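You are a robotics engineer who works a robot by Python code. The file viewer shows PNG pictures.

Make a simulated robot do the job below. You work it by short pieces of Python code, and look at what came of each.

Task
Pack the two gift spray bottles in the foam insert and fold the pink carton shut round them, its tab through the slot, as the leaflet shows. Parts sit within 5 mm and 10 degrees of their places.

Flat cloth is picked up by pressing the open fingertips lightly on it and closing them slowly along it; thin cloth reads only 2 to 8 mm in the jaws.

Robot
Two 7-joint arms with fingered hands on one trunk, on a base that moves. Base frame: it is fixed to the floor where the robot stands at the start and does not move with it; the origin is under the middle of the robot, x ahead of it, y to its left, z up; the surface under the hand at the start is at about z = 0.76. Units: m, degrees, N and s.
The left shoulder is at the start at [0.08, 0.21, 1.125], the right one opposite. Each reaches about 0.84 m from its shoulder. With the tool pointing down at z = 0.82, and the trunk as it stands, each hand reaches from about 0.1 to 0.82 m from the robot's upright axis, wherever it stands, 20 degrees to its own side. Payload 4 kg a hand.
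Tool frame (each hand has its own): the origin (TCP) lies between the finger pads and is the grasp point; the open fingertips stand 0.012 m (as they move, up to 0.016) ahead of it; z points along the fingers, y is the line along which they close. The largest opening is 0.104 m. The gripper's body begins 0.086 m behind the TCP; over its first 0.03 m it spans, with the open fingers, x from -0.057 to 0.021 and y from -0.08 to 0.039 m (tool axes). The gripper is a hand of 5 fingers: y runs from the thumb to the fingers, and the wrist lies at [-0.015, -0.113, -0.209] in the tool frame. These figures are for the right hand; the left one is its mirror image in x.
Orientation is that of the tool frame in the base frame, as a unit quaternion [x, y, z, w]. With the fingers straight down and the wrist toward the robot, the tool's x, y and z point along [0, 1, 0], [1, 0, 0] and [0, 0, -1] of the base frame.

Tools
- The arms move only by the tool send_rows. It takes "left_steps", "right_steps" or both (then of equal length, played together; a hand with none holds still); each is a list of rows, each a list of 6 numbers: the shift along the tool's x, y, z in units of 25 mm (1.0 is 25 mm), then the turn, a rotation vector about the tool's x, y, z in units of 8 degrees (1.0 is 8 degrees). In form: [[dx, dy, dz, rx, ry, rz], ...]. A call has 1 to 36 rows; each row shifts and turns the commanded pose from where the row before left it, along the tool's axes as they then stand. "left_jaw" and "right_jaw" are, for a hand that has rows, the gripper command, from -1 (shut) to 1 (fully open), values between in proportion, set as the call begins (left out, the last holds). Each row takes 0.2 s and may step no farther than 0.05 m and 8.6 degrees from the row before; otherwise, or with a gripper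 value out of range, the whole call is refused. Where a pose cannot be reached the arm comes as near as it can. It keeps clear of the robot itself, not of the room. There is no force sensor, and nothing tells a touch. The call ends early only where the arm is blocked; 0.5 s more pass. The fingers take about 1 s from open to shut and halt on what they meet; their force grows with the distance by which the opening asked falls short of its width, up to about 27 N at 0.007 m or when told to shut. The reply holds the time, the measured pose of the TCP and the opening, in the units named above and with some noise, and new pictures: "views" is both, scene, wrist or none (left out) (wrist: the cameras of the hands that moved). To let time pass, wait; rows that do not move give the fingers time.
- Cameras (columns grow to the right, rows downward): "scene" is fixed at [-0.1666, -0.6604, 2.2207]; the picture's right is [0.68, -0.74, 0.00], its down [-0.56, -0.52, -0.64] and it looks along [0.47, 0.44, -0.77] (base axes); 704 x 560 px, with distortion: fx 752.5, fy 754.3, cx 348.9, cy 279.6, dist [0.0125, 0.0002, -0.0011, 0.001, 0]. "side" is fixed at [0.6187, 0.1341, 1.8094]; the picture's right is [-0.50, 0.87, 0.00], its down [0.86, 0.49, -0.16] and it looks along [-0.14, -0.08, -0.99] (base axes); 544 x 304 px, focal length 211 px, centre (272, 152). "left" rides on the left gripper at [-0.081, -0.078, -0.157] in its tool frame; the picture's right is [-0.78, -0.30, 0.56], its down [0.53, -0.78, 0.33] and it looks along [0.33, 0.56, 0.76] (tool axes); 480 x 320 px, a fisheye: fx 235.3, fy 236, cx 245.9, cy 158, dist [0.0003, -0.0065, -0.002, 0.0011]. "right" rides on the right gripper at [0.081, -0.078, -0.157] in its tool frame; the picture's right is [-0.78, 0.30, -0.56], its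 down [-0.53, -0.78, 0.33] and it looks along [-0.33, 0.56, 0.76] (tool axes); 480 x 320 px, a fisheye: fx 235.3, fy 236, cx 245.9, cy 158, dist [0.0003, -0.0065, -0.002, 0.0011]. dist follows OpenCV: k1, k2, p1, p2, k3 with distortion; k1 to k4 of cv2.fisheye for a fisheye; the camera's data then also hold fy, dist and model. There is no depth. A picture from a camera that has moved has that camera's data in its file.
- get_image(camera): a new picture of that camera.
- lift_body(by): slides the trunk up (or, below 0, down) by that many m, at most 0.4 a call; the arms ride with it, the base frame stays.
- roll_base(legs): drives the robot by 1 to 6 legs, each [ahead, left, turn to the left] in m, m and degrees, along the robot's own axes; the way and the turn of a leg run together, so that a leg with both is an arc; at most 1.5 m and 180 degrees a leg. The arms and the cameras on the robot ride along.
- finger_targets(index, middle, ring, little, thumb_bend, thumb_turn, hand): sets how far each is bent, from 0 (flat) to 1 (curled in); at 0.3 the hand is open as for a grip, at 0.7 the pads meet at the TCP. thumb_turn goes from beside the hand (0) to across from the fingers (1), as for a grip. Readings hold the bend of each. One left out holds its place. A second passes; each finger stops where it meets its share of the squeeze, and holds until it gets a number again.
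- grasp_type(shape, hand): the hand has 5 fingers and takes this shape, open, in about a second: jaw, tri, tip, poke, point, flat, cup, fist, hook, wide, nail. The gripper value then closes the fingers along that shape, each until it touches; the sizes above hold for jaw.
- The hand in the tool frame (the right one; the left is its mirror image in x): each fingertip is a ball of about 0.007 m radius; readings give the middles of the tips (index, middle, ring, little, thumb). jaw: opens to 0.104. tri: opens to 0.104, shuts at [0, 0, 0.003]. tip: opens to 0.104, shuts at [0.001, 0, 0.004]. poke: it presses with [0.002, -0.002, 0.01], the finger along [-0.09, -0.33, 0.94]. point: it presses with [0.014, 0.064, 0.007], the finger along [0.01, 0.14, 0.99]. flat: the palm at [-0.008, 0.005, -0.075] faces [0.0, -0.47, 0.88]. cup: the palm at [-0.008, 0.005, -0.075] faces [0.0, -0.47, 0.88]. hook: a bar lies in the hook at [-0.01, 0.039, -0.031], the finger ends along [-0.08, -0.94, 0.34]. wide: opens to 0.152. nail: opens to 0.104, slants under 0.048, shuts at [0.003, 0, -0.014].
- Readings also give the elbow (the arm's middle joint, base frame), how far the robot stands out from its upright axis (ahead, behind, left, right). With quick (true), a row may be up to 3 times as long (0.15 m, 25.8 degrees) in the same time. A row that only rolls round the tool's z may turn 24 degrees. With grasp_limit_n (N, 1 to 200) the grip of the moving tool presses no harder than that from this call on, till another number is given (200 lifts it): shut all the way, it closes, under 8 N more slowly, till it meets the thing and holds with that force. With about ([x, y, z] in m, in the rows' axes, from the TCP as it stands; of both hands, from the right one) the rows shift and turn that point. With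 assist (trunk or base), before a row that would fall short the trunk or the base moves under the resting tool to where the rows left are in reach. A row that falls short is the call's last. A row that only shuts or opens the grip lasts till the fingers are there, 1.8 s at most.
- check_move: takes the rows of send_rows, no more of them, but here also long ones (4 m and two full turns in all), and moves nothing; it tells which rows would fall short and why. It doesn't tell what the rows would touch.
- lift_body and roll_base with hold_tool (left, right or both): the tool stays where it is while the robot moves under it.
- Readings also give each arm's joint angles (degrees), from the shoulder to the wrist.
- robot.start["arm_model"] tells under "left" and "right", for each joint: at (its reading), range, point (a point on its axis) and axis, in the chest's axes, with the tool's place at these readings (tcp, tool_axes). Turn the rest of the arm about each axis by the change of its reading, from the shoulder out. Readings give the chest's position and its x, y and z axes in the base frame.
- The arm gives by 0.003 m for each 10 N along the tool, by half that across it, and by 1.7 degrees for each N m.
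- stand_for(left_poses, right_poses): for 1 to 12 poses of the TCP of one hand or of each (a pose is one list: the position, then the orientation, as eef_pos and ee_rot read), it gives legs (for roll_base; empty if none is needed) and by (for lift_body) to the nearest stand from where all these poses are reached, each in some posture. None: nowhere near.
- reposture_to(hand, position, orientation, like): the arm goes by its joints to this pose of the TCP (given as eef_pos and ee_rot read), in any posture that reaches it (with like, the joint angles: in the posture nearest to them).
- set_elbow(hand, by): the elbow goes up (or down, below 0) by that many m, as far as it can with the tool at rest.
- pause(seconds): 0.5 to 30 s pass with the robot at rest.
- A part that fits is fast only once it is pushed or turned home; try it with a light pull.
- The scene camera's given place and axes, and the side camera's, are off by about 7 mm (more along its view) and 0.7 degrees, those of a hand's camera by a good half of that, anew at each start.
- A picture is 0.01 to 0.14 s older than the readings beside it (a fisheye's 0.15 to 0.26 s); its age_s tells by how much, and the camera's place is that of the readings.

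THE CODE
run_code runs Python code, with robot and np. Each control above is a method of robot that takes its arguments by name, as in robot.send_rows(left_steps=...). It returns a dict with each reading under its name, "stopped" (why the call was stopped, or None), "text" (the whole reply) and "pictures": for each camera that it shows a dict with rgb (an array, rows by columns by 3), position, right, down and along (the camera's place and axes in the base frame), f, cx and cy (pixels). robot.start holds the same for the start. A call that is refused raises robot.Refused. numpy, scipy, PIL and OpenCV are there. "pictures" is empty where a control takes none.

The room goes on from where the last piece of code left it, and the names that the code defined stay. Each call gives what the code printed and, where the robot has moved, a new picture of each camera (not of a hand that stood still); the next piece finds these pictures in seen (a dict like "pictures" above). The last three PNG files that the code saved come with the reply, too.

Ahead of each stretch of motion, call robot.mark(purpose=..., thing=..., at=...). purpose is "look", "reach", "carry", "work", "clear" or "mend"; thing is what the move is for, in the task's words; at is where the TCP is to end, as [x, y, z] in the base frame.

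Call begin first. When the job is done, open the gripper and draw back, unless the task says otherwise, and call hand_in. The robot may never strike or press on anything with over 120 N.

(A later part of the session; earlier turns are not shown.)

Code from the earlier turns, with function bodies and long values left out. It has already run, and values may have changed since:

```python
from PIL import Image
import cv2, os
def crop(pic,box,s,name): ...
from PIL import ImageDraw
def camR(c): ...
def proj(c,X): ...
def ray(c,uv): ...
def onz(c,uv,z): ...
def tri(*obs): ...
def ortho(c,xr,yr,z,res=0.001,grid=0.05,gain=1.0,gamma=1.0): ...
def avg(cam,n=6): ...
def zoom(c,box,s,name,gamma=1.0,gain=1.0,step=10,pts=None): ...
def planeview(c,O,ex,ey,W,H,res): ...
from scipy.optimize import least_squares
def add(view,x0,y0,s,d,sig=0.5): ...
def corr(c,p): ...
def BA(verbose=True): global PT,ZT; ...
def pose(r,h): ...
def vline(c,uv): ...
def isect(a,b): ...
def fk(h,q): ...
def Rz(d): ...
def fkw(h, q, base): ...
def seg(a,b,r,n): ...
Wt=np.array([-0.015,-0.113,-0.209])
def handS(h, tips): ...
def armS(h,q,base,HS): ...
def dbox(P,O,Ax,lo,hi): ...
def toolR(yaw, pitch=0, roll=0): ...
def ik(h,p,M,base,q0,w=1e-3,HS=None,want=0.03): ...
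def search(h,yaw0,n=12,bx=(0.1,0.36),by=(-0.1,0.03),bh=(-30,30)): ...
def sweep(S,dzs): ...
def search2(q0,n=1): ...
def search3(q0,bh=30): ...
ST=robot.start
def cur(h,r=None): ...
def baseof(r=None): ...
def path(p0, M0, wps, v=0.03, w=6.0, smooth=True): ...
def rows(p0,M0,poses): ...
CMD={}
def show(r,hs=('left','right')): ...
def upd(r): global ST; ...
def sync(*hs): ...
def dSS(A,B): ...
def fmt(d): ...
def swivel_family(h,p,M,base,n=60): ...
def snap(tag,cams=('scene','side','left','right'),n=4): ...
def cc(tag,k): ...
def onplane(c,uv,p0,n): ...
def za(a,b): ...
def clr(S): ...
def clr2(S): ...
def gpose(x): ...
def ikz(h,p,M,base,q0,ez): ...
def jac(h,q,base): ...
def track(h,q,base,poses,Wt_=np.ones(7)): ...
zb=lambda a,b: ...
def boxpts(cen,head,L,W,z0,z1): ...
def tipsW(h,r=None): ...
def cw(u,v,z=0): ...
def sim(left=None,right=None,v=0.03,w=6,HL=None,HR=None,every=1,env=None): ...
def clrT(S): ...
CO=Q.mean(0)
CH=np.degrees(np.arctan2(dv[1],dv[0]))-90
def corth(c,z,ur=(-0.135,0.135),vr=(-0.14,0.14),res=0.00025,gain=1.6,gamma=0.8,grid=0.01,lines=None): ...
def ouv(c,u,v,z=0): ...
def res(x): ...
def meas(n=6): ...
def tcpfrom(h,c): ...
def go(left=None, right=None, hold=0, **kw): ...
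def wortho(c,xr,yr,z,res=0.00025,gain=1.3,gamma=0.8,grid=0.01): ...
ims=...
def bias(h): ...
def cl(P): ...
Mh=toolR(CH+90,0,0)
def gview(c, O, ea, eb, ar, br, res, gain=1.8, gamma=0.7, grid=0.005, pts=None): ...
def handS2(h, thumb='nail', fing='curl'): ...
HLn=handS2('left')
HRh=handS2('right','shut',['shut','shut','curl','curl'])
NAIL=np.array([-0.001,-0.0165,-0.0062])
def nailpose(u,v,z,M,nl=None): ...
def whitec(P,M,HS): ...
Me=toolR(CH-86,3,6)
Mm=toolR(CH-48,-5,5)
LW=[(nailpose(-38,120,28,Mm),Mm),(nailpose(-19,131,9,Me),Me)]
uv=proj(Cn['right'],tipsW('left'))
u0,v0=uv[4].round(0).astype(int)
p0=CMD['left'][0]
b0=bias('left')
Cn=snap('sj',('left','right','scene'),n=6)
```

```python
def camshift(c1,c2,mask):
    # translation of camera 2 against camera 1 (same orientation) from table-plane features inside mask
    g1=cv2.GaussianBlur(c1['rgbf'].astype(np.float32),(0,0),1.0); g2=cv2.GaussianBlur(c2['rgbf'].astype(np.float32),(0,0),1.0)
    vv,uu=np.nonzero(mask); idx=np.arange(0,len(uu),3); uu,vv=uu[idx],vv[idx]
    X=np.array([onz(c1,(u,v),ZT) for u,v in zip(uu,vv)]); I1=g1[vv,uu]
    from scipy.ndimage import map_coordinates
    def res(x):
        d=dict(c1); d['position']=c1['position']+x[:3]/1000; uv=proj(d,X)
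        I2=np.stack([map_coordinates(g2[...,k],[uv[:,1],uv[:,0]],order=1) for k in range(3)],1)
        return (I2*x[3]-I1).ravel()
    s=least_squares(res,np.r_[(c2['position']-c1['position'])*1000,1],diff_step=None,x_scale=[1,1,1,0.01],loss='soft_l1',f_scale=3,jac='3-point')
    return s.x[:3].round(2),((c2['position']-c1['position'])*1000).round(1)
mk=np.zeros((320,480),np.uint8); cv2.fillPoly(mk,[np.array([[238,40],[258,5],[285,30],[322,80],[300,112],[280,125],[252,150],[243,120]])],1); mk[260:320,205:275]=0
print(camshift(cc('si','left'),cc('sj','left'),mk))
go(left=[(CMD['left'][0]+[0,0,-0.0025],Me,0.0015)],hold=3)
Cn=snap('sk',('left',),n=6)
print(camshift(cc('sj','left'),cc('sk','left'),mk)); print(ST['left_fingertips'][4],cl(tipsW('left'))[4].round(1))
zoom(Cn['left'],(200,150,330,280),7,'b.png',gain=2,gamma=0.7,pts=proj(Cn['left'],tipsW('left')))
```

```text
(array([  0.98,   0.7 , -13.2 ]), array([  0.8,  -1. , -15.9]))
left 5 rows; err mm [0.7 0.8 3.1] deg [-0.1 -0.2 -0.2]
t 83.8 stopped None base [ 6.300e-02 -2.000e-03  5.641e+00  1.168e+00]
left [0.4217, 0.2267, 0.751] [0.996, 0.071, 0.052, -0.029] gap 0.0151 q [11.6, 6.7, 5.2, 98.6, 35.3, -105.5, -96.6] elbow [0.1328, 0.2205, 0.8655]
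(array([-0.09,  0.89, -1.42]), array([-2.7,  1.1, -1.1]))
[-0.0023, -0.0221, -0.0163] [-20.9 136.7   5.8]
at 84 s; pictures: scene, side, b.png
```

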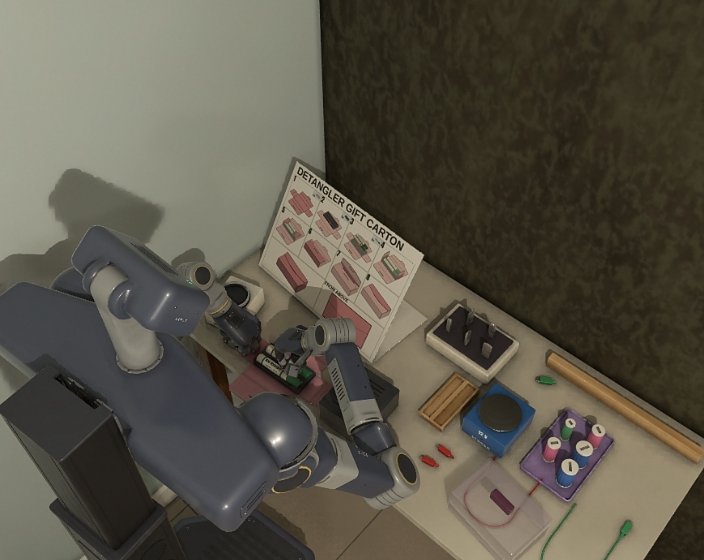

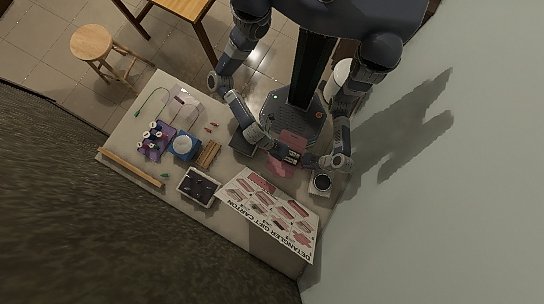

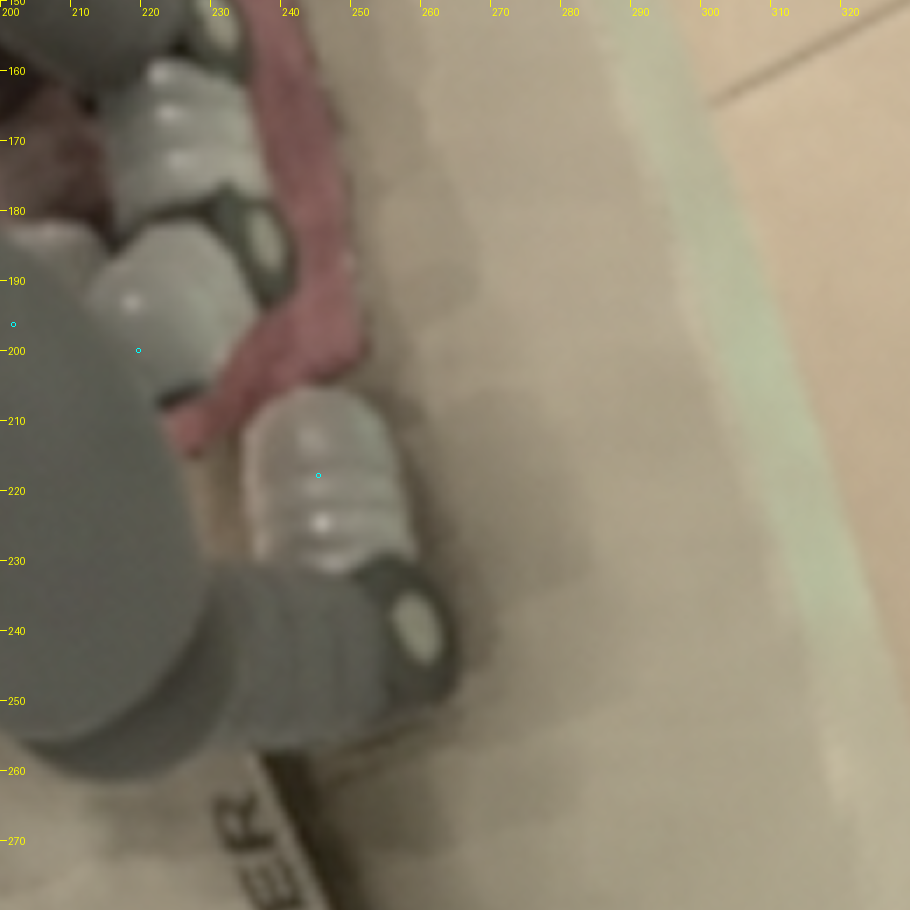

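```python
robot.mark(purpose='work',thing='left end wall of the pink carton',at=nailpose(-19,90,45,Me).round(4).tolist())
go(left=[(CMD['left'][0]+Rz(CH)@[0,-0.0065,0],Me,0.0015)],hold=2)
Cn=snap('sl',('left','right'),n=6)
print(camshift(cc('sk','left'),cc('sl','left'),mk)); print(ST['left_fingertips'][4],cl(tipsW('left'))[4].round(1))
zoom(Cn['left'],(200,150,330,280),7,'b.png',gain=2,gamma=0.7)
a=cc('si','right')['rgbf']; b_=Cn['right']['rgbf']
Image.fromarray(np.clip(128+(b_-a)*2,0,255).astype(np.uint8)[40:320,80:340]).resize((1040,1120)).save('a.png')
```

```text
left 7 rows; err mm [-0.4  0.2  3. ] deg [-0.1 -0.2 -0.2]
t 85.7 stopped None base [ 6.300e-02 -2.000e-03  5.641e+00  1.168e+00]
left [0.4211, 0.2196, 0.7509] [0.996, 0.071, 0.052, -0.029] gap 0.0161 q [10.9, 6.4, 4.6, 99.0, 35.3, -104.9, -95.5] elbow [0.1327, 0.2167, 0.8672]
(array([ 0.59, -5.89,  0.22]), array([ 1.4, -6.7,  1.5]))
[-0.0015, -0.0235, -0.0156] [-21.3 131.2   5.1]
at 86 s; pictures: scene, left, side, b.png, a.png
```

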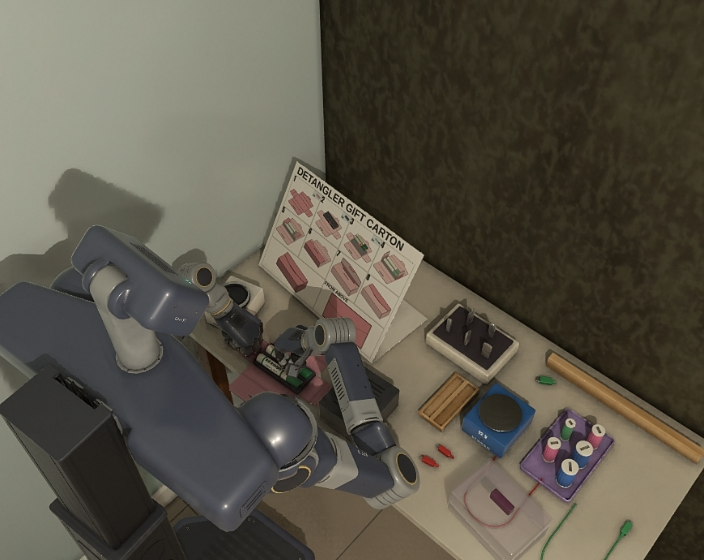

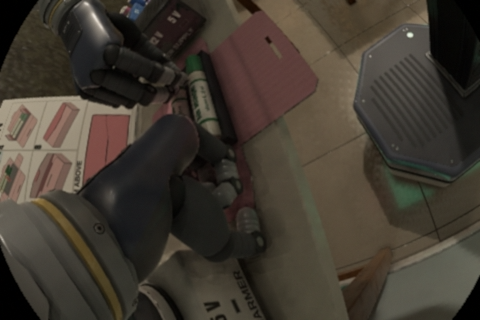

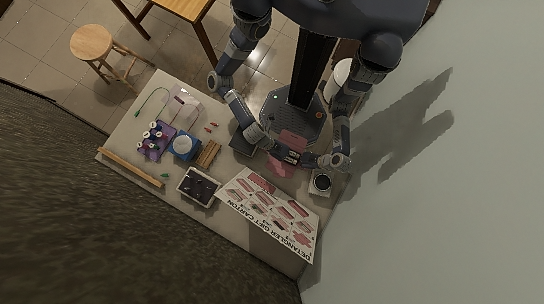

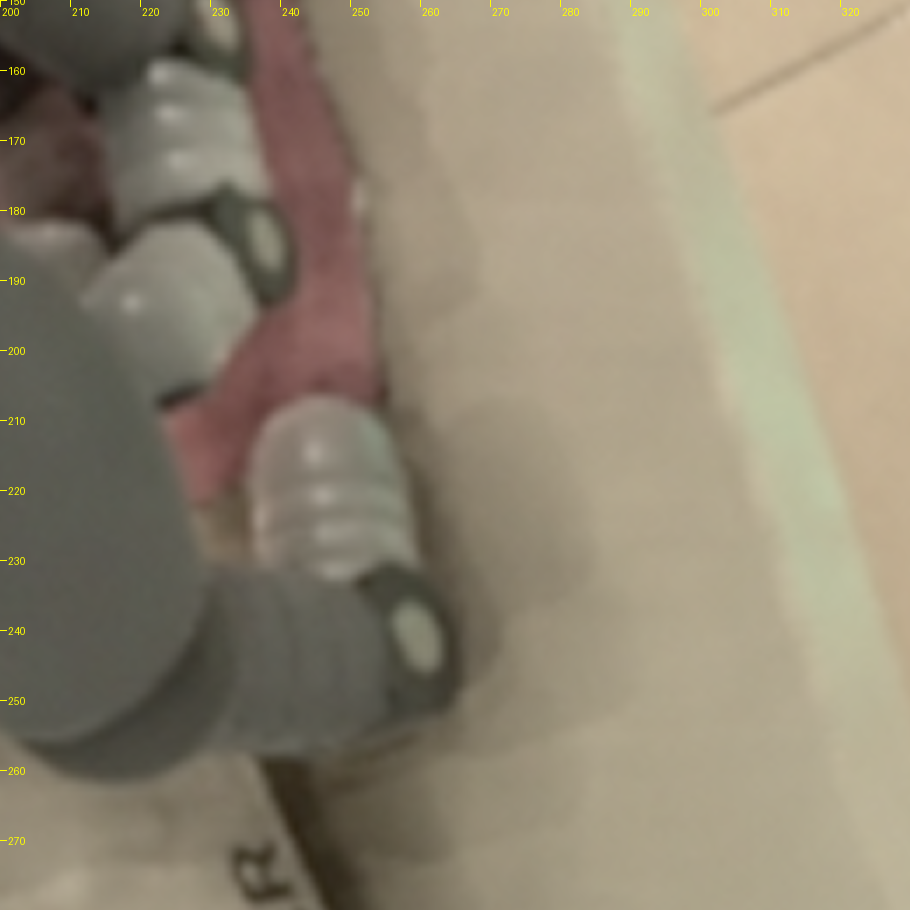

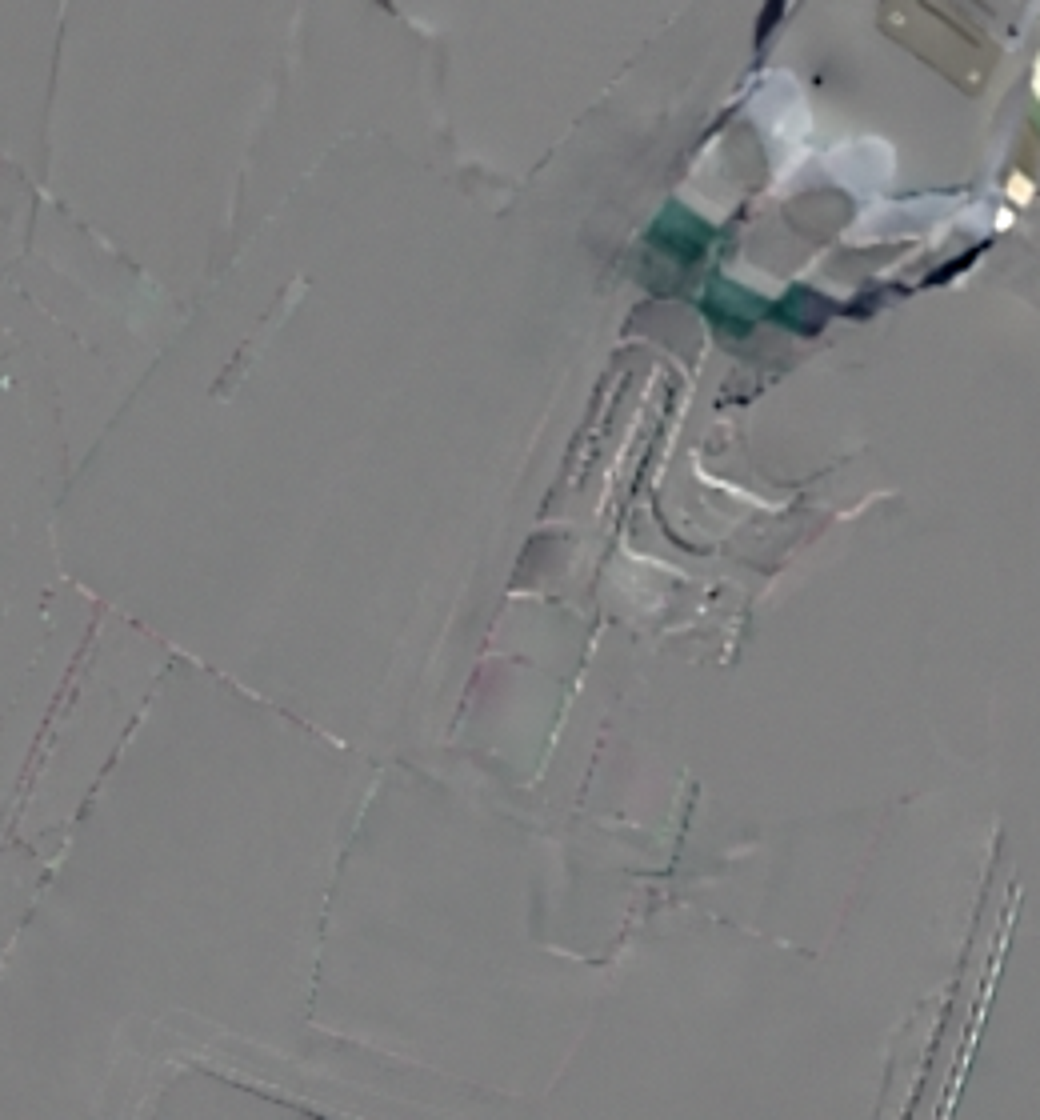

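```python
p0=CMD['left'][0]; D=lambda u,v,z: Rz(CH)@np.array([u,v,z])/1000
go(left=[(p0+D(0,-1,0.5),Me,0.002),(p0+D(0,-1.5,8),Me,0.003),(p0+D(0,-3,17),Me,0.004)],hold=2)
Cn=snap('sm',('left','right','scene'),n=6)
print(ST['left_fingertips'][4],cl(tipsW('left'))[4].round(1))
zoom(Cn['left'],(190,120,330,280),6,'b.png',gain=2,gamma=0.7)
zoom(Cn['right'],(190,50,310,150),8,'a.png',gain=2,gamma=0.7)
```

```text
left 9 rows; err mm [0.6 0.6 0.6] deg [-0.3 -0.2 -0.2]
t 87.8 stopped None base [ 6.300e-02 -1.000e-03  5.641e+00  1.168e+00]
left [0.4223, 0.217, 0.7655] [0.996, 0.071, 0.052, -0.027] gap 0.0177 q [10.6, 7.2, 4.5, 101.1, 35.9, -107.1, -93.2] elbow [0.1406, 0.2208, 0.8684]
[-0.0023, -0.0239, -0.0141] [-20.9 129.   18.1]
at 88 s; pictures: scene, left, side, b.png, a.png
```

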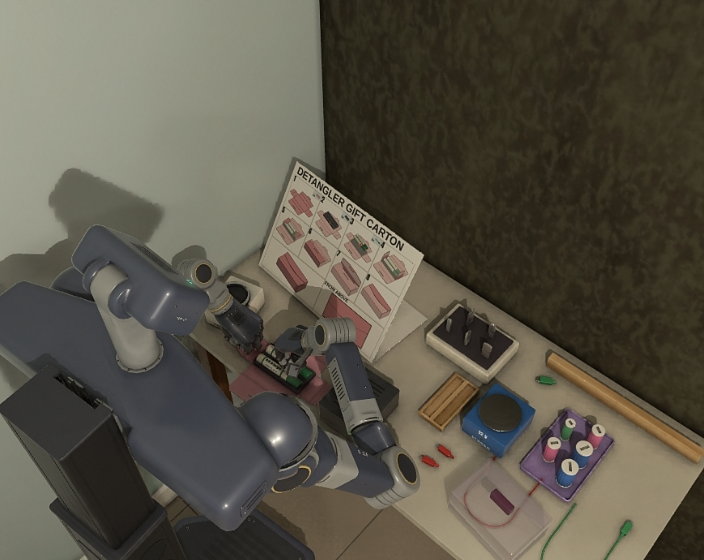

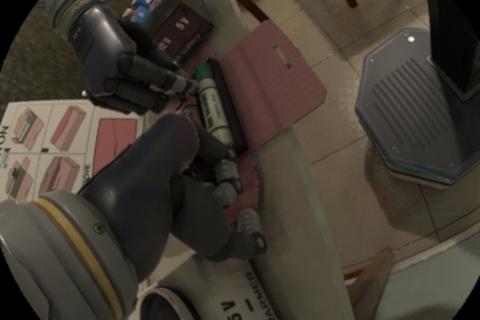

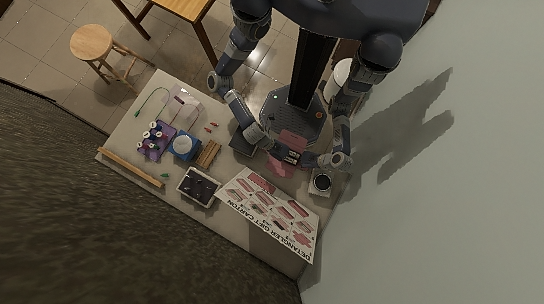

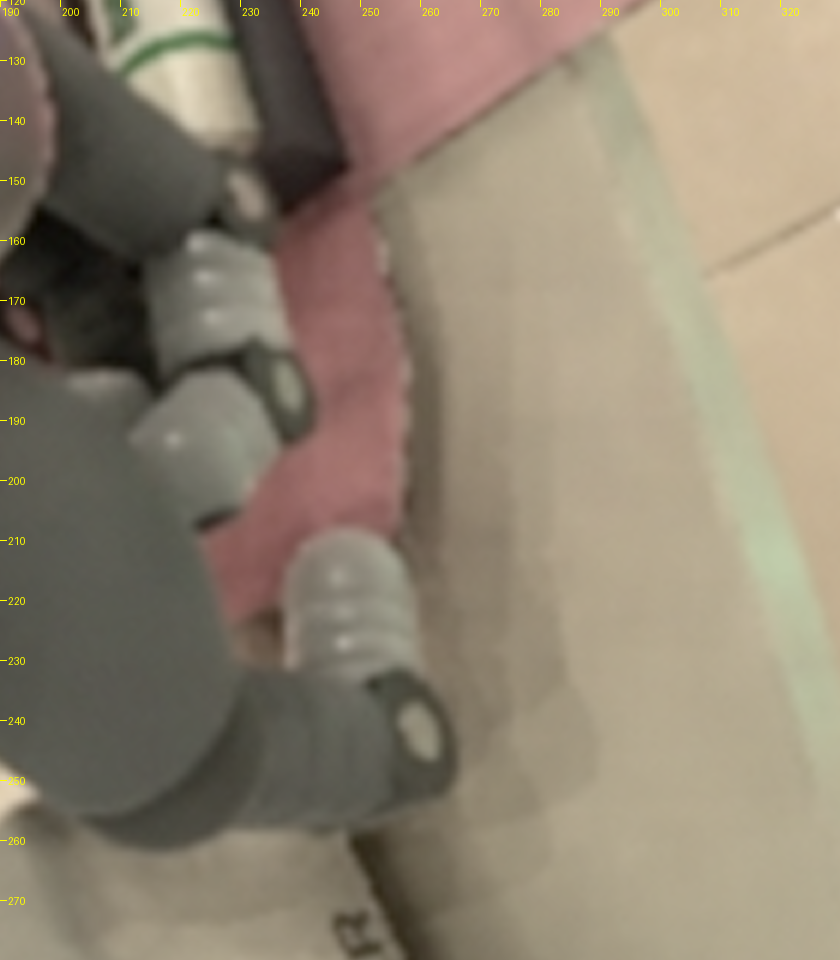

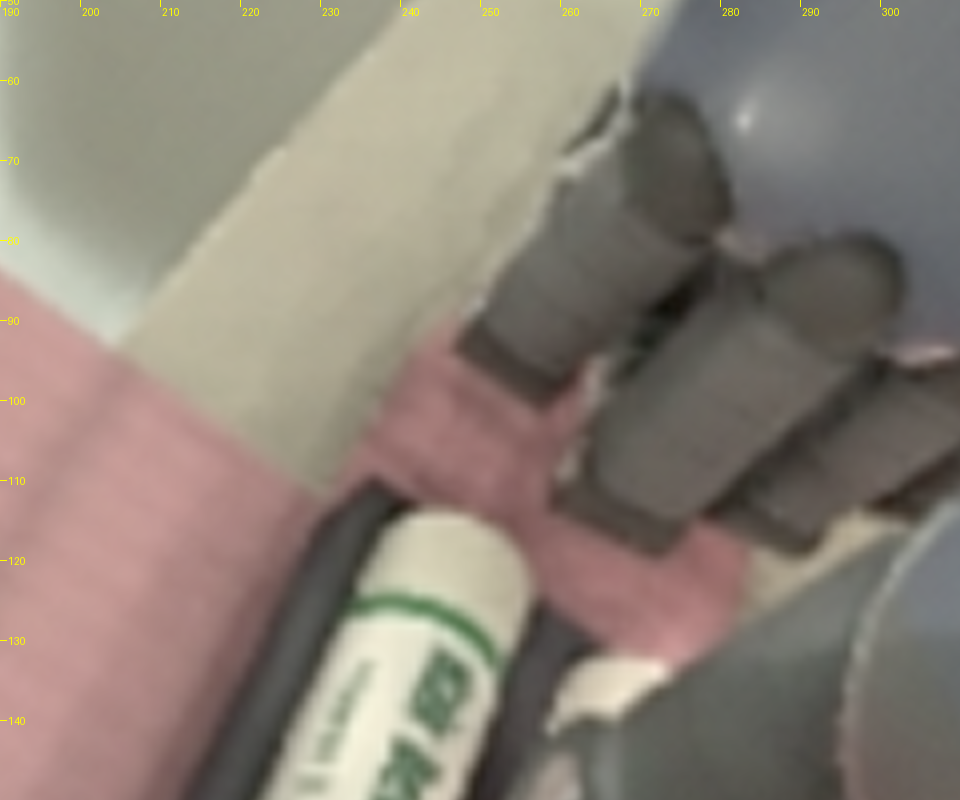

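```python
def panels(a):
    # a: dict of fold angles (deg); returns polygons in carton mm (u,v,z)
    out={}
    def chain(side,h0,segs):
        # side: unit (du,dv) outward; t: along crease
        du,dv=side; r,z,ang=h0,-0.7,0
        for name,Ln,outl in segs:
            ang+=a.get(name,0); c,s=np.cos(np.radians(ang)),np.sin(np.radians(ang))
            for j,poly in enumerate(outl):
                out[name+('' if j==0 else str(j))]=np.array([[du*(r+l*c)+abs(dv)*t,dv*(r+l*c)+abs(du)*t-0.4,z+l*s] for l,t in poly])
            r+=Ln*c; z+=Ln*s
    rect=lambda L_,w:[[(0,-w),(L_,-w),(L_,w),(0,w)]]
    for s_,k in((1,'L'),(-1,'R')):
        chain((0,s_),71.6,[('w'+k,30,rect(30,33.3)),('f'+k,26,[[(0,-33.3),(26,-27.8),(26,27.8),(0,33.3)]])])
    chain((-1,0),35.2,[('wN',32,rect(32,71)),('lN',51.5,[[(0,-71),(44,-71),(51.5,-63.5),(51.5,63.5),(44,71),(0,71)],[(33,-19),(37.4,-19),(37.4,19),(33,19)]])])
    chain((1,0),35.2,[('wF',35,rect(35,71)),('lF',35.6,[[(0,-71),(25,-71),(35.6,-22),(35.6,22),(25,71),(0,71)]]),('tab',14.5,[[(0,-17),(10,-17),(14.5,-13),(14.5,13),(10,17),(0,17)]])])
    out['base']=np.array([[-35.2,-72,-0.7],[-35.2,71.2,-0.7],[35.2,71.2,-0.7],[35.2,-72,-0.7]])
    return out
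def c2w(P,off=(0,0,0)): return (np.asarray(P)/1000)@Rz(CH+off[2]).T+[CO[0],CO[1],ZT]+Rz(CH)@[off[0]/1000,off[1]/1000,0]
def over(c,a,box,s,name=None,gain=2,gamma=0.7,only=None,off=(0,0,0),pts=None):
    I=zoom(c,box,s,None,gain=gain,gamma=gamma,pts=pts); Dd=ImageDraw.Draw(I)
    for k,Pg in panels(a).items():
        if only and k not in only: continue
        Pg=np.vstack([np.linspace(p,q,8) for p,q in zip(Pg,np.roll(Pg,-1,0))]); uv=(proj(c,c2w(Pg,off))-box[:2])*s
        Dd.line([tuple(x) for x in uv],fill=(0,255,0))
    if name: I.save(name)
    return I
ANG=dict(wL=13)
def Ncur(h,nl):
    p,M=CMD[h]; return cl(p+M@nl)
print('N commanded',Ncur('left',NAIL).round(1),'bias',(bias('left')*1000).round(1))
pr=CMD['right'][0]
RW=[(pr+D(0,0,6),Mh,0.006),(pr+D(0,-25,6),Mh,0.013),(pr+D(0,-25,0),Mh,0.003)]
def arcN(th,r,hv=71.3,hz=-0.7): return hv+r*np.cos(np.radians(th)),hz+r*np.sin(np.radians(th))
LW=[(nailpose(-19,*arcN(t,51.3),Me),Me,0.006) for t in range(24,100,12)]
sim(right=RW,HL=HLn,HR=HRh)
save=CMD['right']; CMD['right']=(RW[-1][0],Mh)
sim(left=LW+[(nailpose(-17,55,32,Me),Me)],HL=HLn,HR=HRh); CMD['right']=save
over(Cn['left'],ANG,(190,60,330,280),5,'a.png'); over(Cn['right'],ANG,(130,60,330,320),4,'b.png');
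```

```text
N commanded [-19.  121.5   9.5] bias [0.6 0.6 0.6]
left q [  10.    7.    4.  101.   35. -107.  -93.] err 0.0 elbow [0.138 0.219 0.868] {'wy': 0.07, 'white': 0.016, 'table': 0.011}
right q [ 32.  39. -78.  93.  63. -71. -40.] err 0.0 elbow [ 0.32  -0.304  0.934] {'power': 0.052, 'table': 0.019}
5 rows; between arms 0.053 at end 0.076
left q [   2.    8.   -1.  105.   35. -103.  -79.] err 0.0001 elbow [0.14  0.219 0.868] {'wy': 0.072, 'white': 0.017, 'table': 0.016}
right q [ 32.  39. -78.  93.  63. -71. -40.] err 0.0 elbow [ 0.32  -0.304  0.934] {'power': 0.052, 'table': 0.018}
15 rows; between arms 0.007 at end 0.007
at 88 s; pictures: a.png, b.png
```

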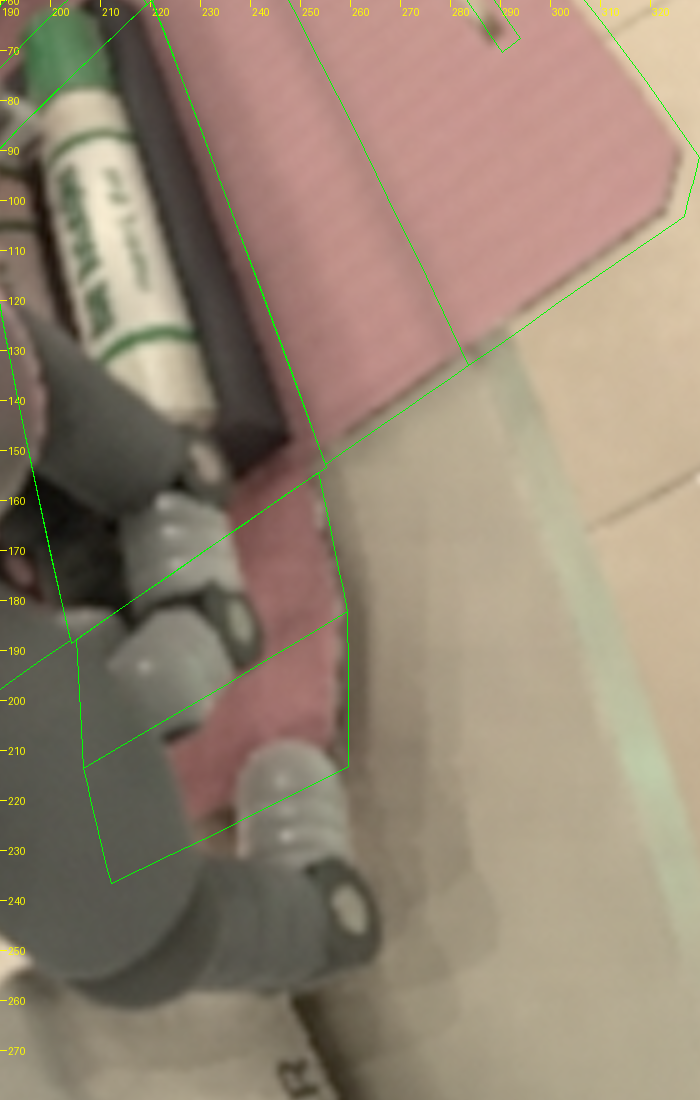

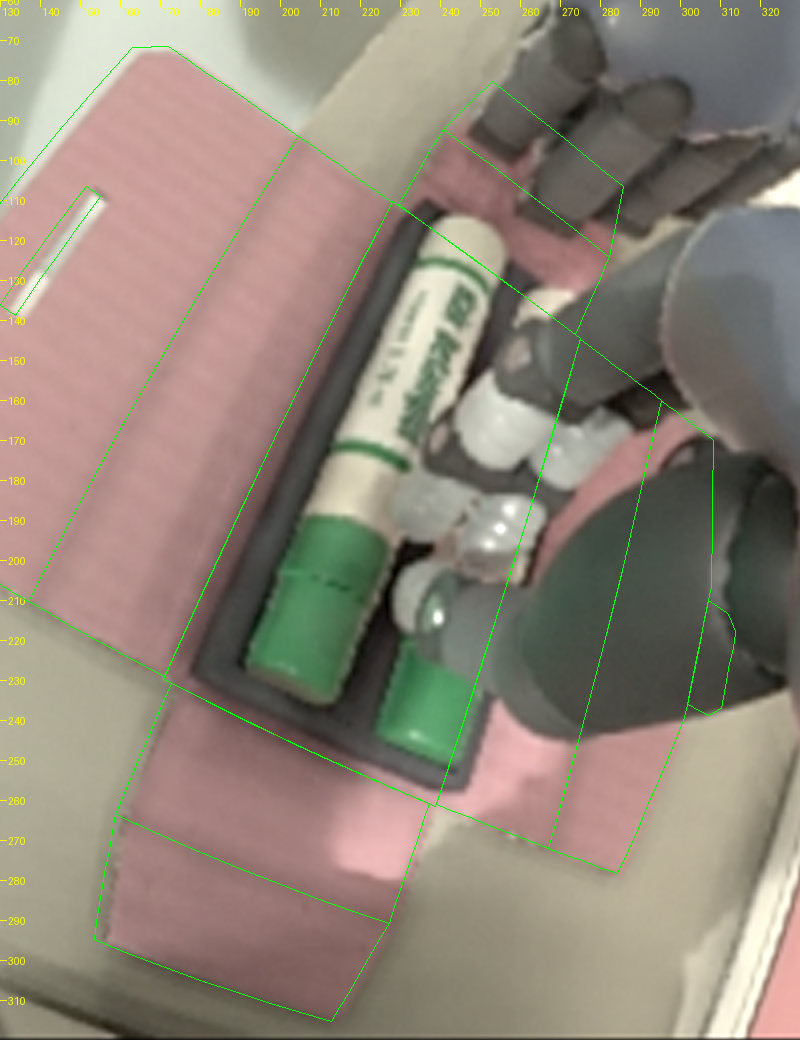

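```python
LW=[(CMD['left'][0],Me)]*5+[(nailpose(-19,*arcN(t,51.3),Me),Me,0.0056) for t in range(24,100,12)]
go(left=LW,right=RW,hold=2)
Cn=snap('sn',('left','right','scene','side'),n=5)
print(ST['left_fingertips'][4],cl(tipsW('left'))[4].round(1),cl(tipsW('right')).round(1))
ANG=dict(wL=96)
over(Cn['left'],ANG,(190,60,340,280),5,'a.png'); over(Cn['right'],ANG,(130,60,330,320),4,'b.png'); over(Cn['scene'],ANG,(210,300,350,430),7,'c.png');
```

```text
left 21 rows; err mm [-0.4 -0.2  0.2] deg [-0.3 -0.2 -0.2]
right 21 rows; err mm [-1.  -1.2  5.1] deg [ 0.3  0.1 -0.4]
t 92.1 stopped None base [ 6.200e-02 -2.000e-03  5.641e+00  1.166e+00]
left [0.4257, 0.1608, 0.8059] [0.996, 0.071, 0.052, -0.027] gap 0.0168 q [4.0, 9.2, 0.0, 107.9, 36.5, -107.8, -79.1] elbow [0.148, 0.2228, 0.8685]
right [0.448, 0.0563, 0.7979] [-0.036, 0.999, 0.003, -0.001] gap 0.0039 q [33.2, 40.2, -78.5, 94.7, 63.2, -71.2, -39.2] elbow [0.3223, -0.3059, 0.9337]
[-0.0027, -0.0229, -0.0152] [-22.4  71.6  59.5] [[-11.7 -48.5  31.4]
 [  5.2 -48.2  32.1]
 [ 23.4 -64.1  90.6]
 [ 34.6 -64.7  97.6]
 [ -1.8 -65.2  32.7]]
at 92 s; pictures: scene, right, left, side, a.png, b.png, c.png
```

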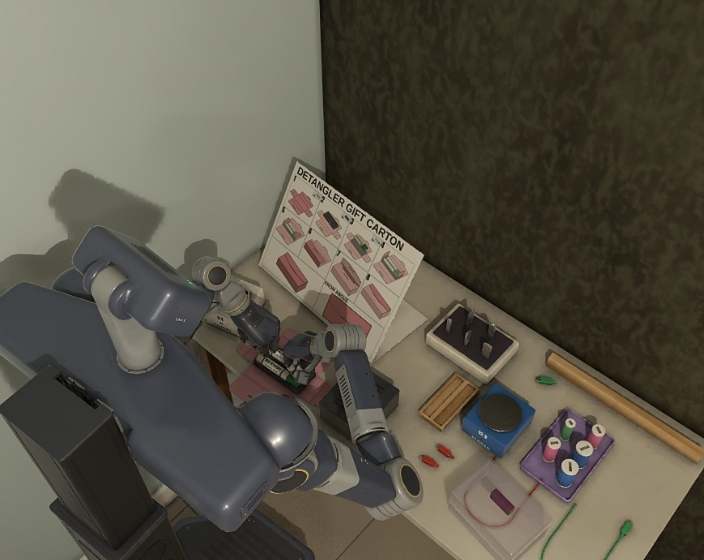

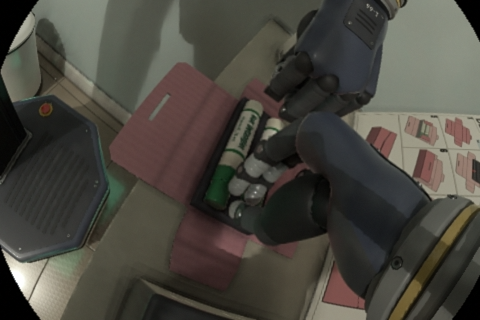

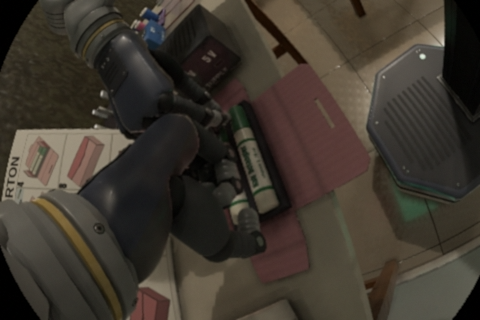

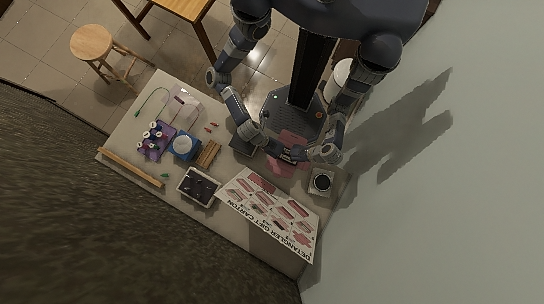

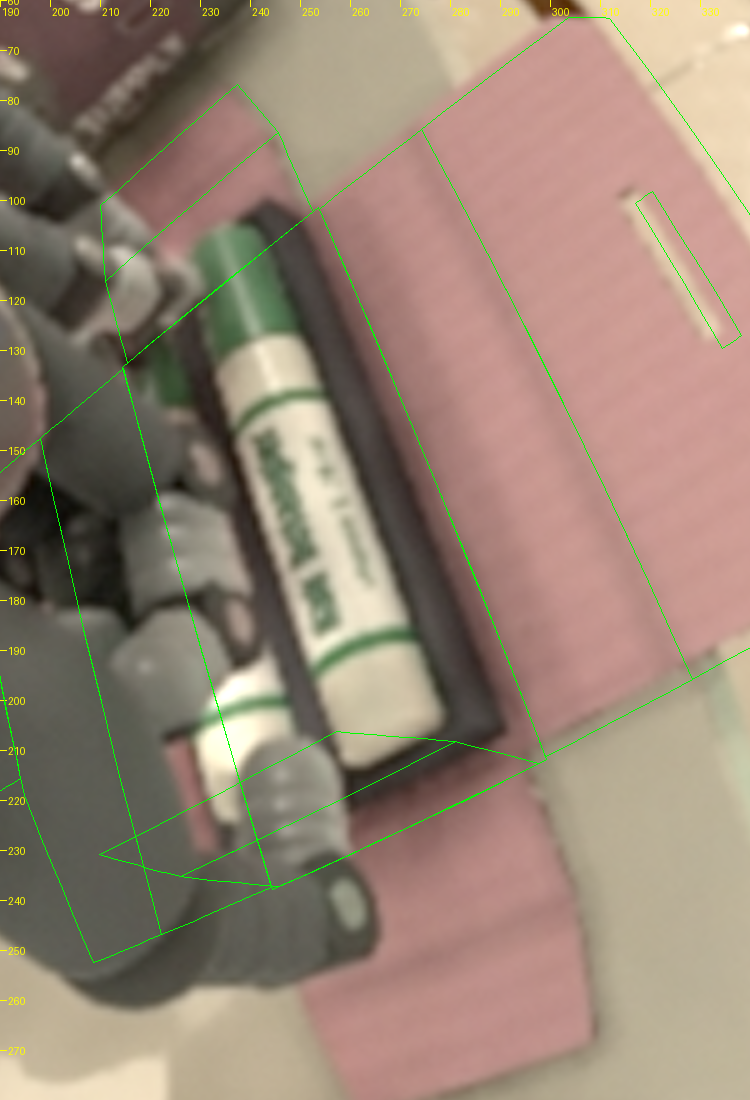

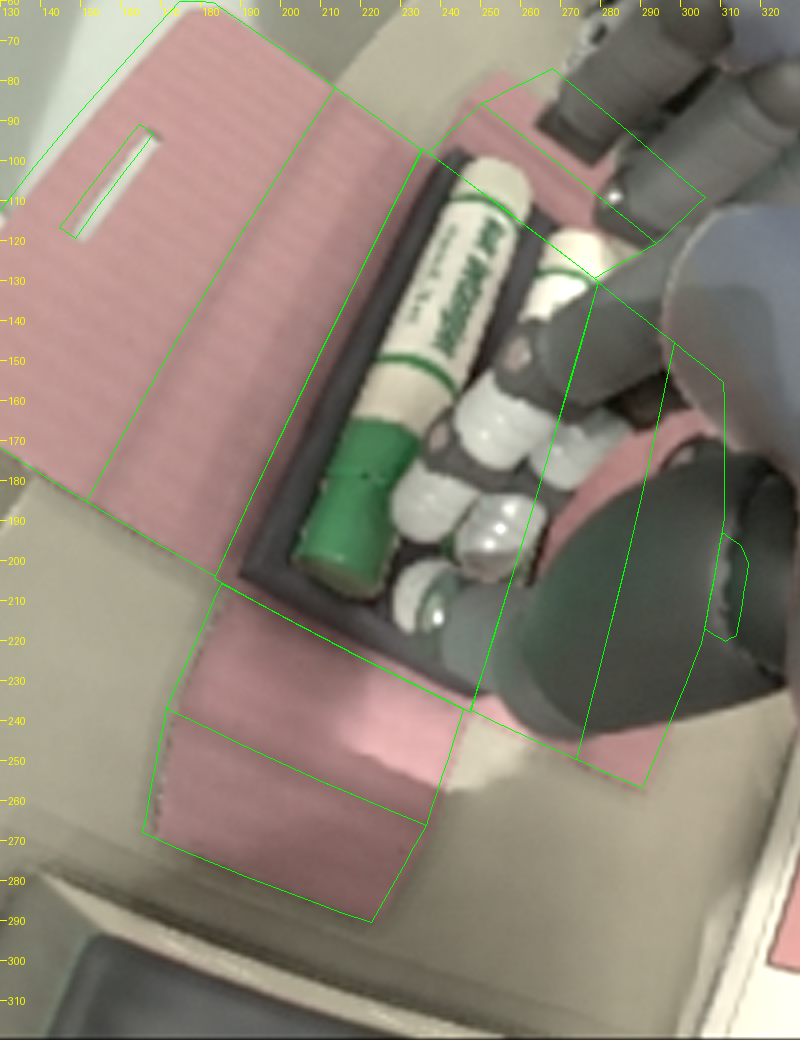

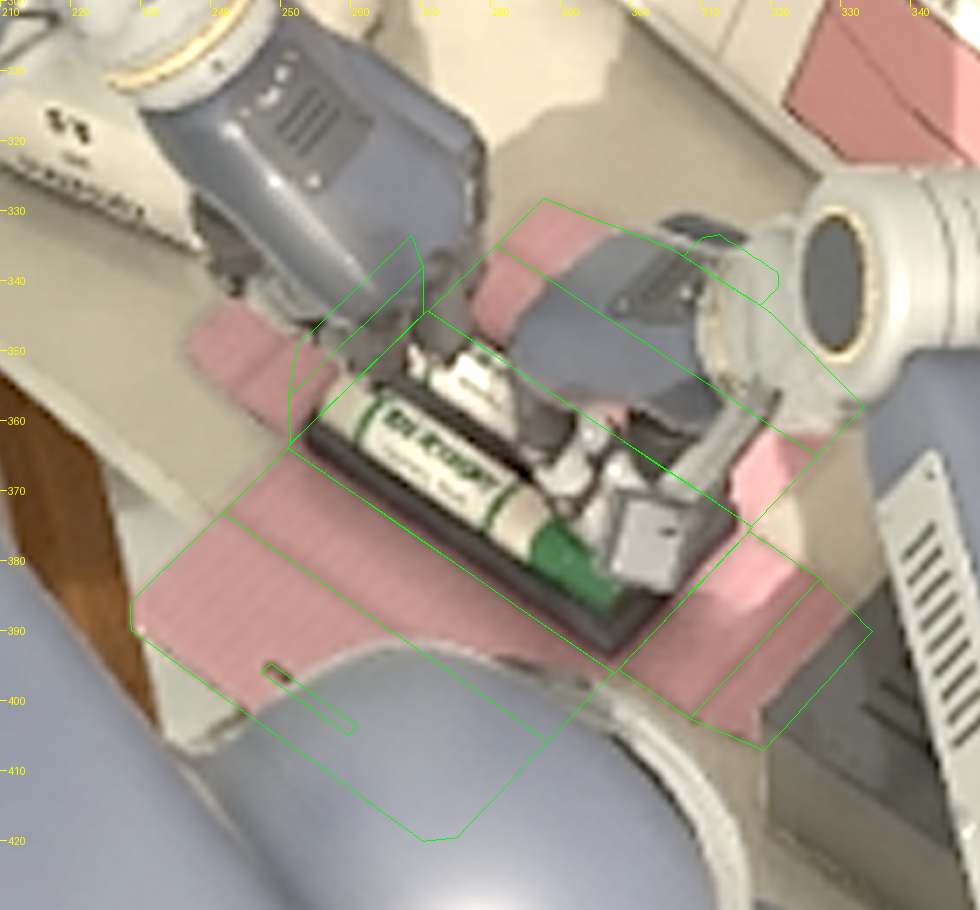

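```python
a=cc('sj','scene')['rgbf']; b_=Cn['scene']['rgbf']; m_=cc('sm','scene')['rgbf']; e_=cc('se','scene')['rgbf']
def shift2(a,b_,box):
    x0,y0,x1,y1=box; f=lambda im:cv2.GaussianBlur((im[...,0]-im[...,1]).astype(np.float32),(0,0),1)[y0:y1,x0:x1]
    w=np.eye(2,3,dtype=np.float32); cc_,w=cv2.findTransformECC(f(a),f(b_),w,cv2.MOTION_TRANSLATION,(3,100,1e-6),None,1); return w[:,2].round(2),round(cc_,3)
for nm_,im in[('sj',a),('sm',m_),('sn',b_)]:
    print(nm_,'near-left corner',shift2(e_,im,(222,366,252,398)),'right flap',shift2(e_,im,(296,392,320,408)),'left flap',shift2(e_,im,(232,344,250,364)))
ims=[over(Cn['left'],dict(wL=t),(240,195,320,290),6,only=['wL','fL','wN'],off=(1.8,-1.2,0)) for t in(0,5,10)]
Image.fromarray(np.hstack([np.array(i) for i in ims])).save('a.png')
ims=[over(Cn['right'],dict(wL=t),(220,60,300,130),6,only=['wL','fL','wN'],off=(1.0,0,0)) for t in(0,5,10)]
Image.fromarray(np.hstack([np.array(i) for i in ims])).save('b.png')
```

```text
Traceback (most recent call last):
  File "code67", line 7, in <module>
    print(nm_,'near-left corner',shift2(e_,im,(222,366,252,398)),'right flap',shift2(e_,im,(296,392,320,408)),'left flap',shift2(e_,im,(232,344,250,364)))
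                                                                                                                          ~~~~~~^^^^^^^^^^^^^^^^^^^^^^^^^
  File "code67", line 5, in shift2
    w=np.eye(2,3,dtype=np.float32); cc_,w=cv2.findTransformECC(f(a),f(b_),w,cv2.MOTION_TRANSLATION,(3,100,1e-6),None,1); return w[:,2].round(2),round(cc_,3)
                                          ~~~~~~~~~~~~~~~~~~~~^^^^^^^^^^^^^^^^^^^^^^^^^^^^^^^^^^^^^^^^^^^^^^^^^^^^^^^^^
cv2.error: OpenCV(4.12.0) /io/opencv/modules/video/src/ecc.cpp:589: error: (-7:Iterations do not converge) The algorithm stopped before its convergence. The correlation is going to be minimized. Images may be uncorrelated or non-overlapped in function 'findTransformECC'
at 92 s; pictures: none, as the robot has not moved
```

```python
for nm_,im in[('sj',a),('sm',m_),('sn',b_)]:
    for box in [(222,366,252,398),(296,392,320,408),(232,344,250,364)]:
        try: print(nm_,box,shift2(e_,im,box))
        except Exception: pass
ims=[over(Cn['left'],dict(wL=t),(240,195,320,290),6,only=['wL','fL','wN'],off=(1.8,-1.2,0)) for t in(0,5,10)]
Image.fromarray(np.hstack([np.array(i) for i in ims])).save('a.png')
ims=[over(Cn['right'],dict(wL=t),(220,60,300,130),6,only=['wL','fL','wN'],off=(1.0,0,0)) for t in(0,5,10)]
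Image.fromarray(np.hstack([np.array(i) for i in ims])).save('b.png')
```

```text
sj (222, 366, 252, 398) (array([-0.06, -0.06], dtype=float32), 0.997)
sj (296, 392, 320, 408) (array([-0.09, -0.03], dtype=float32), 0.999)
sm (222, 366, 252, 398) (array([-0.07,  0.  ], dtype=float32), 0.997)
sm (296, 392, 320, 408) (array([-0.09,  0.05], dtype=float32), 0.999)
sm (232, 344, 250, 364) (array([-3.92,  4.21], dtype=float32), 0.431)
sn (222, 366, 252, 398) (array([0.09, 0.28], dtype=float32), 0.991)
sn (296, 392, 320, 408) (array([0.  , 0.33], dtype=float32), 0.997)
sn (232, 344, 250, 364) (array([-0.63,  0.32], dtype=float32), 0.969)
at 92 s; pictures: a.png, b.png
```

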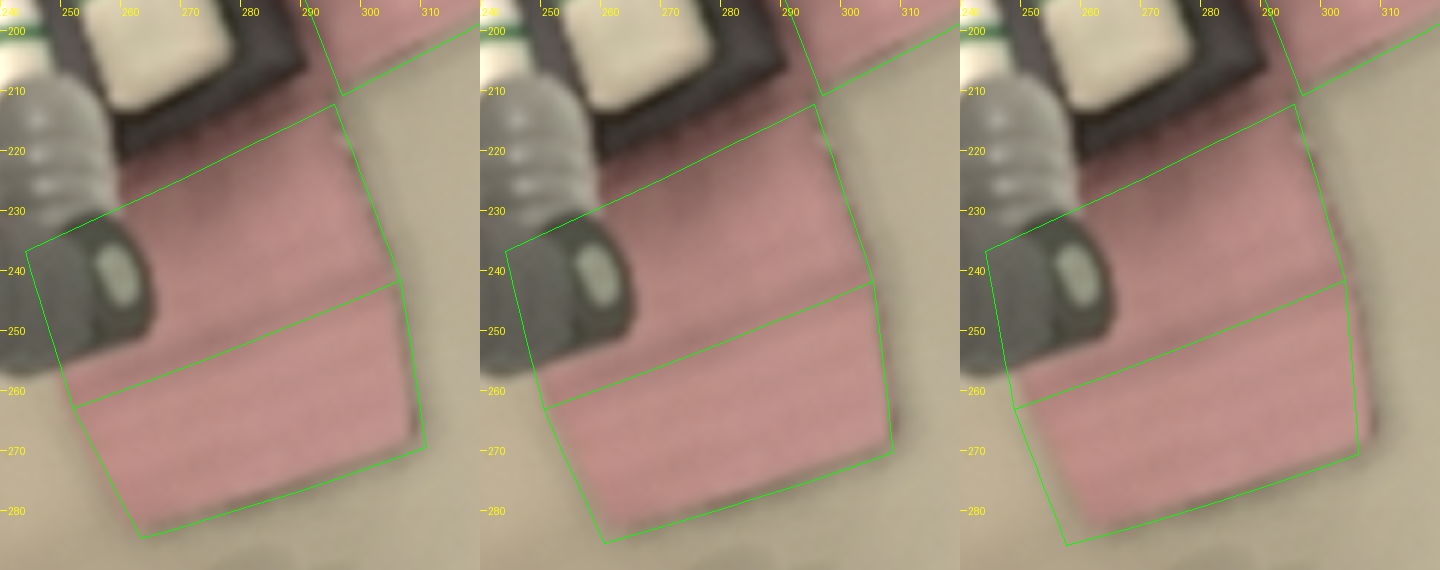

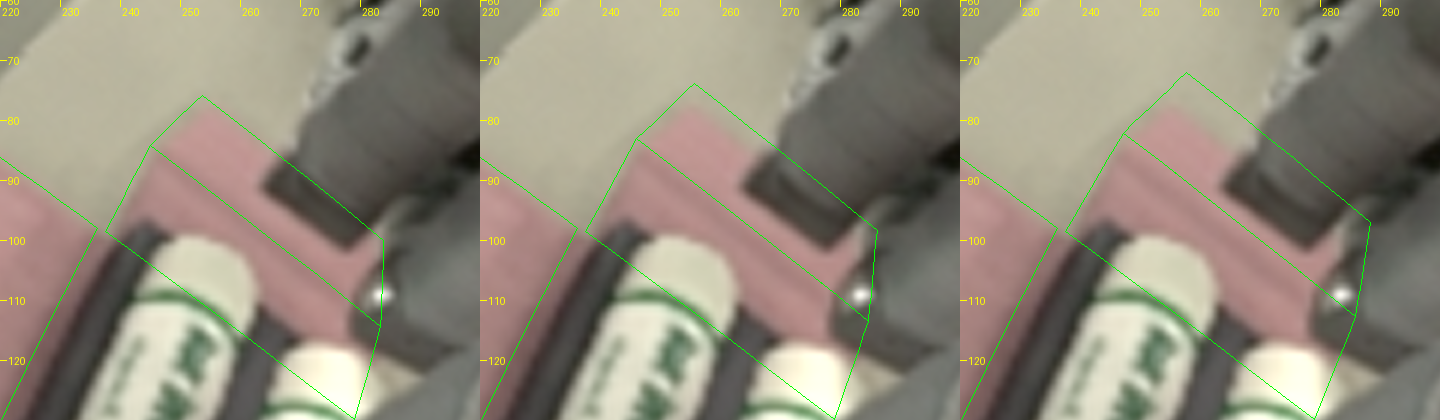

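```python
Me=toolR(CH-86,8,6)
CEN=np.array([-0.0005,-0.0230,-0.0149])  # thumb tip centre, left tool frame
def cenpose(u,v,z,M,cen=None): return cw(u/1000,v/1000,z/1000)-M@(CEN if cen is None else cen)
robot.mark(purpose='mend',thing='left end flap of the pink carton',at=cenpose(-18,130,3,Me).round(4).tolist())
LW=[(cenpose(-19,115,48,Me),Me,0.02),(cenpose(-18,136,18,Me),Me,0.018),(cenpose(-18,136,6,Me),Me,0.006),(cenpose(-18,136,2.2,Me),Me,0.002)]
print(whitec(LW[-1][0],Me,HLn))
go(left=LW,right=[(CMD['right'][0]+[0,0,-0.001],Mh)],hold=1)
print(ST['left_fingertips'][4],cl(tipsW('left'))[4].round(1))
go(left=[(cenpose(-18,128,2.2,Me),Me,0.002)],hold=2)
print(ST['left_fingertips'][4],cl(tipsW('left'))[4].round(1))
Cn=snap('so',('left','right','scene'),n=5)
print(shift2(e_,Cn['scene']['rgbf'],(222,366,252,398)))
zoom(Cn['left'],(190,120,330,280),6,'b.png',gain=2,gamma=0.7);
```

```text
(np.float64(0.0121), array([-0.001, -0.034, -0.066,  0.017]), array([-24., 139.,  54.]))
left 11 rows; err mm [-1.1  1.9  2.1] deg [ 0.1 -0.2 -0.1]
right 11 rows; err mm [-1.4 -1.2  6.5] deg [ 0.6  0.  -0.4]
t 94.7 stopped None base [ 6.300e-02 -2.000e-03  5.641e+00  1.166e+00]
left [0.4216, 0.2284, 0.7488] [0.994, 0.069, 0.049, -0.074] gap 0.0153 q [10.2, 6.7, 2.8, 100.2, 30.2, -104.7, -94.3] elbow [0.136, 0.2197, 0.8663]
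right [0.4476, 0.0563, 0.7983] [-0.036, 0.999, 0.005, 0.0] gap 0.0027 q [33.2, 40.1, -78.5, 94.7, 63.2, -71.1, -39.2] elbow [0.3223, -0.3059, 0.9337]
[-0.001, -0.0235, -0.0159] [-19.6 138.3   5.4]
left 6 rows; err mm [-1.1  2.7  3.2] deg [ 0.1 -0.2 -0. ]
t 96.0 stopped None base [ 6.300e-02 -2.000e-03  5.647e+00  1.166e+00]
left [0.4222, 0.2212, 0.7499] [0.994, 0.07, 0.049, -0.074] gap 0.0159 q [9.4, 6.5, 2.2, 100.5, 30.1, -104.0, -92.9] elbow [0.1336, 0.2186, 0.866]
[-0.002, -0.0236, -0.0167] [-20.6 131.    7.1]
(array([-0.03,  0.33], dtype=float32), 0.988)
at 96 s; pictures: scene, left, side, b.png
```

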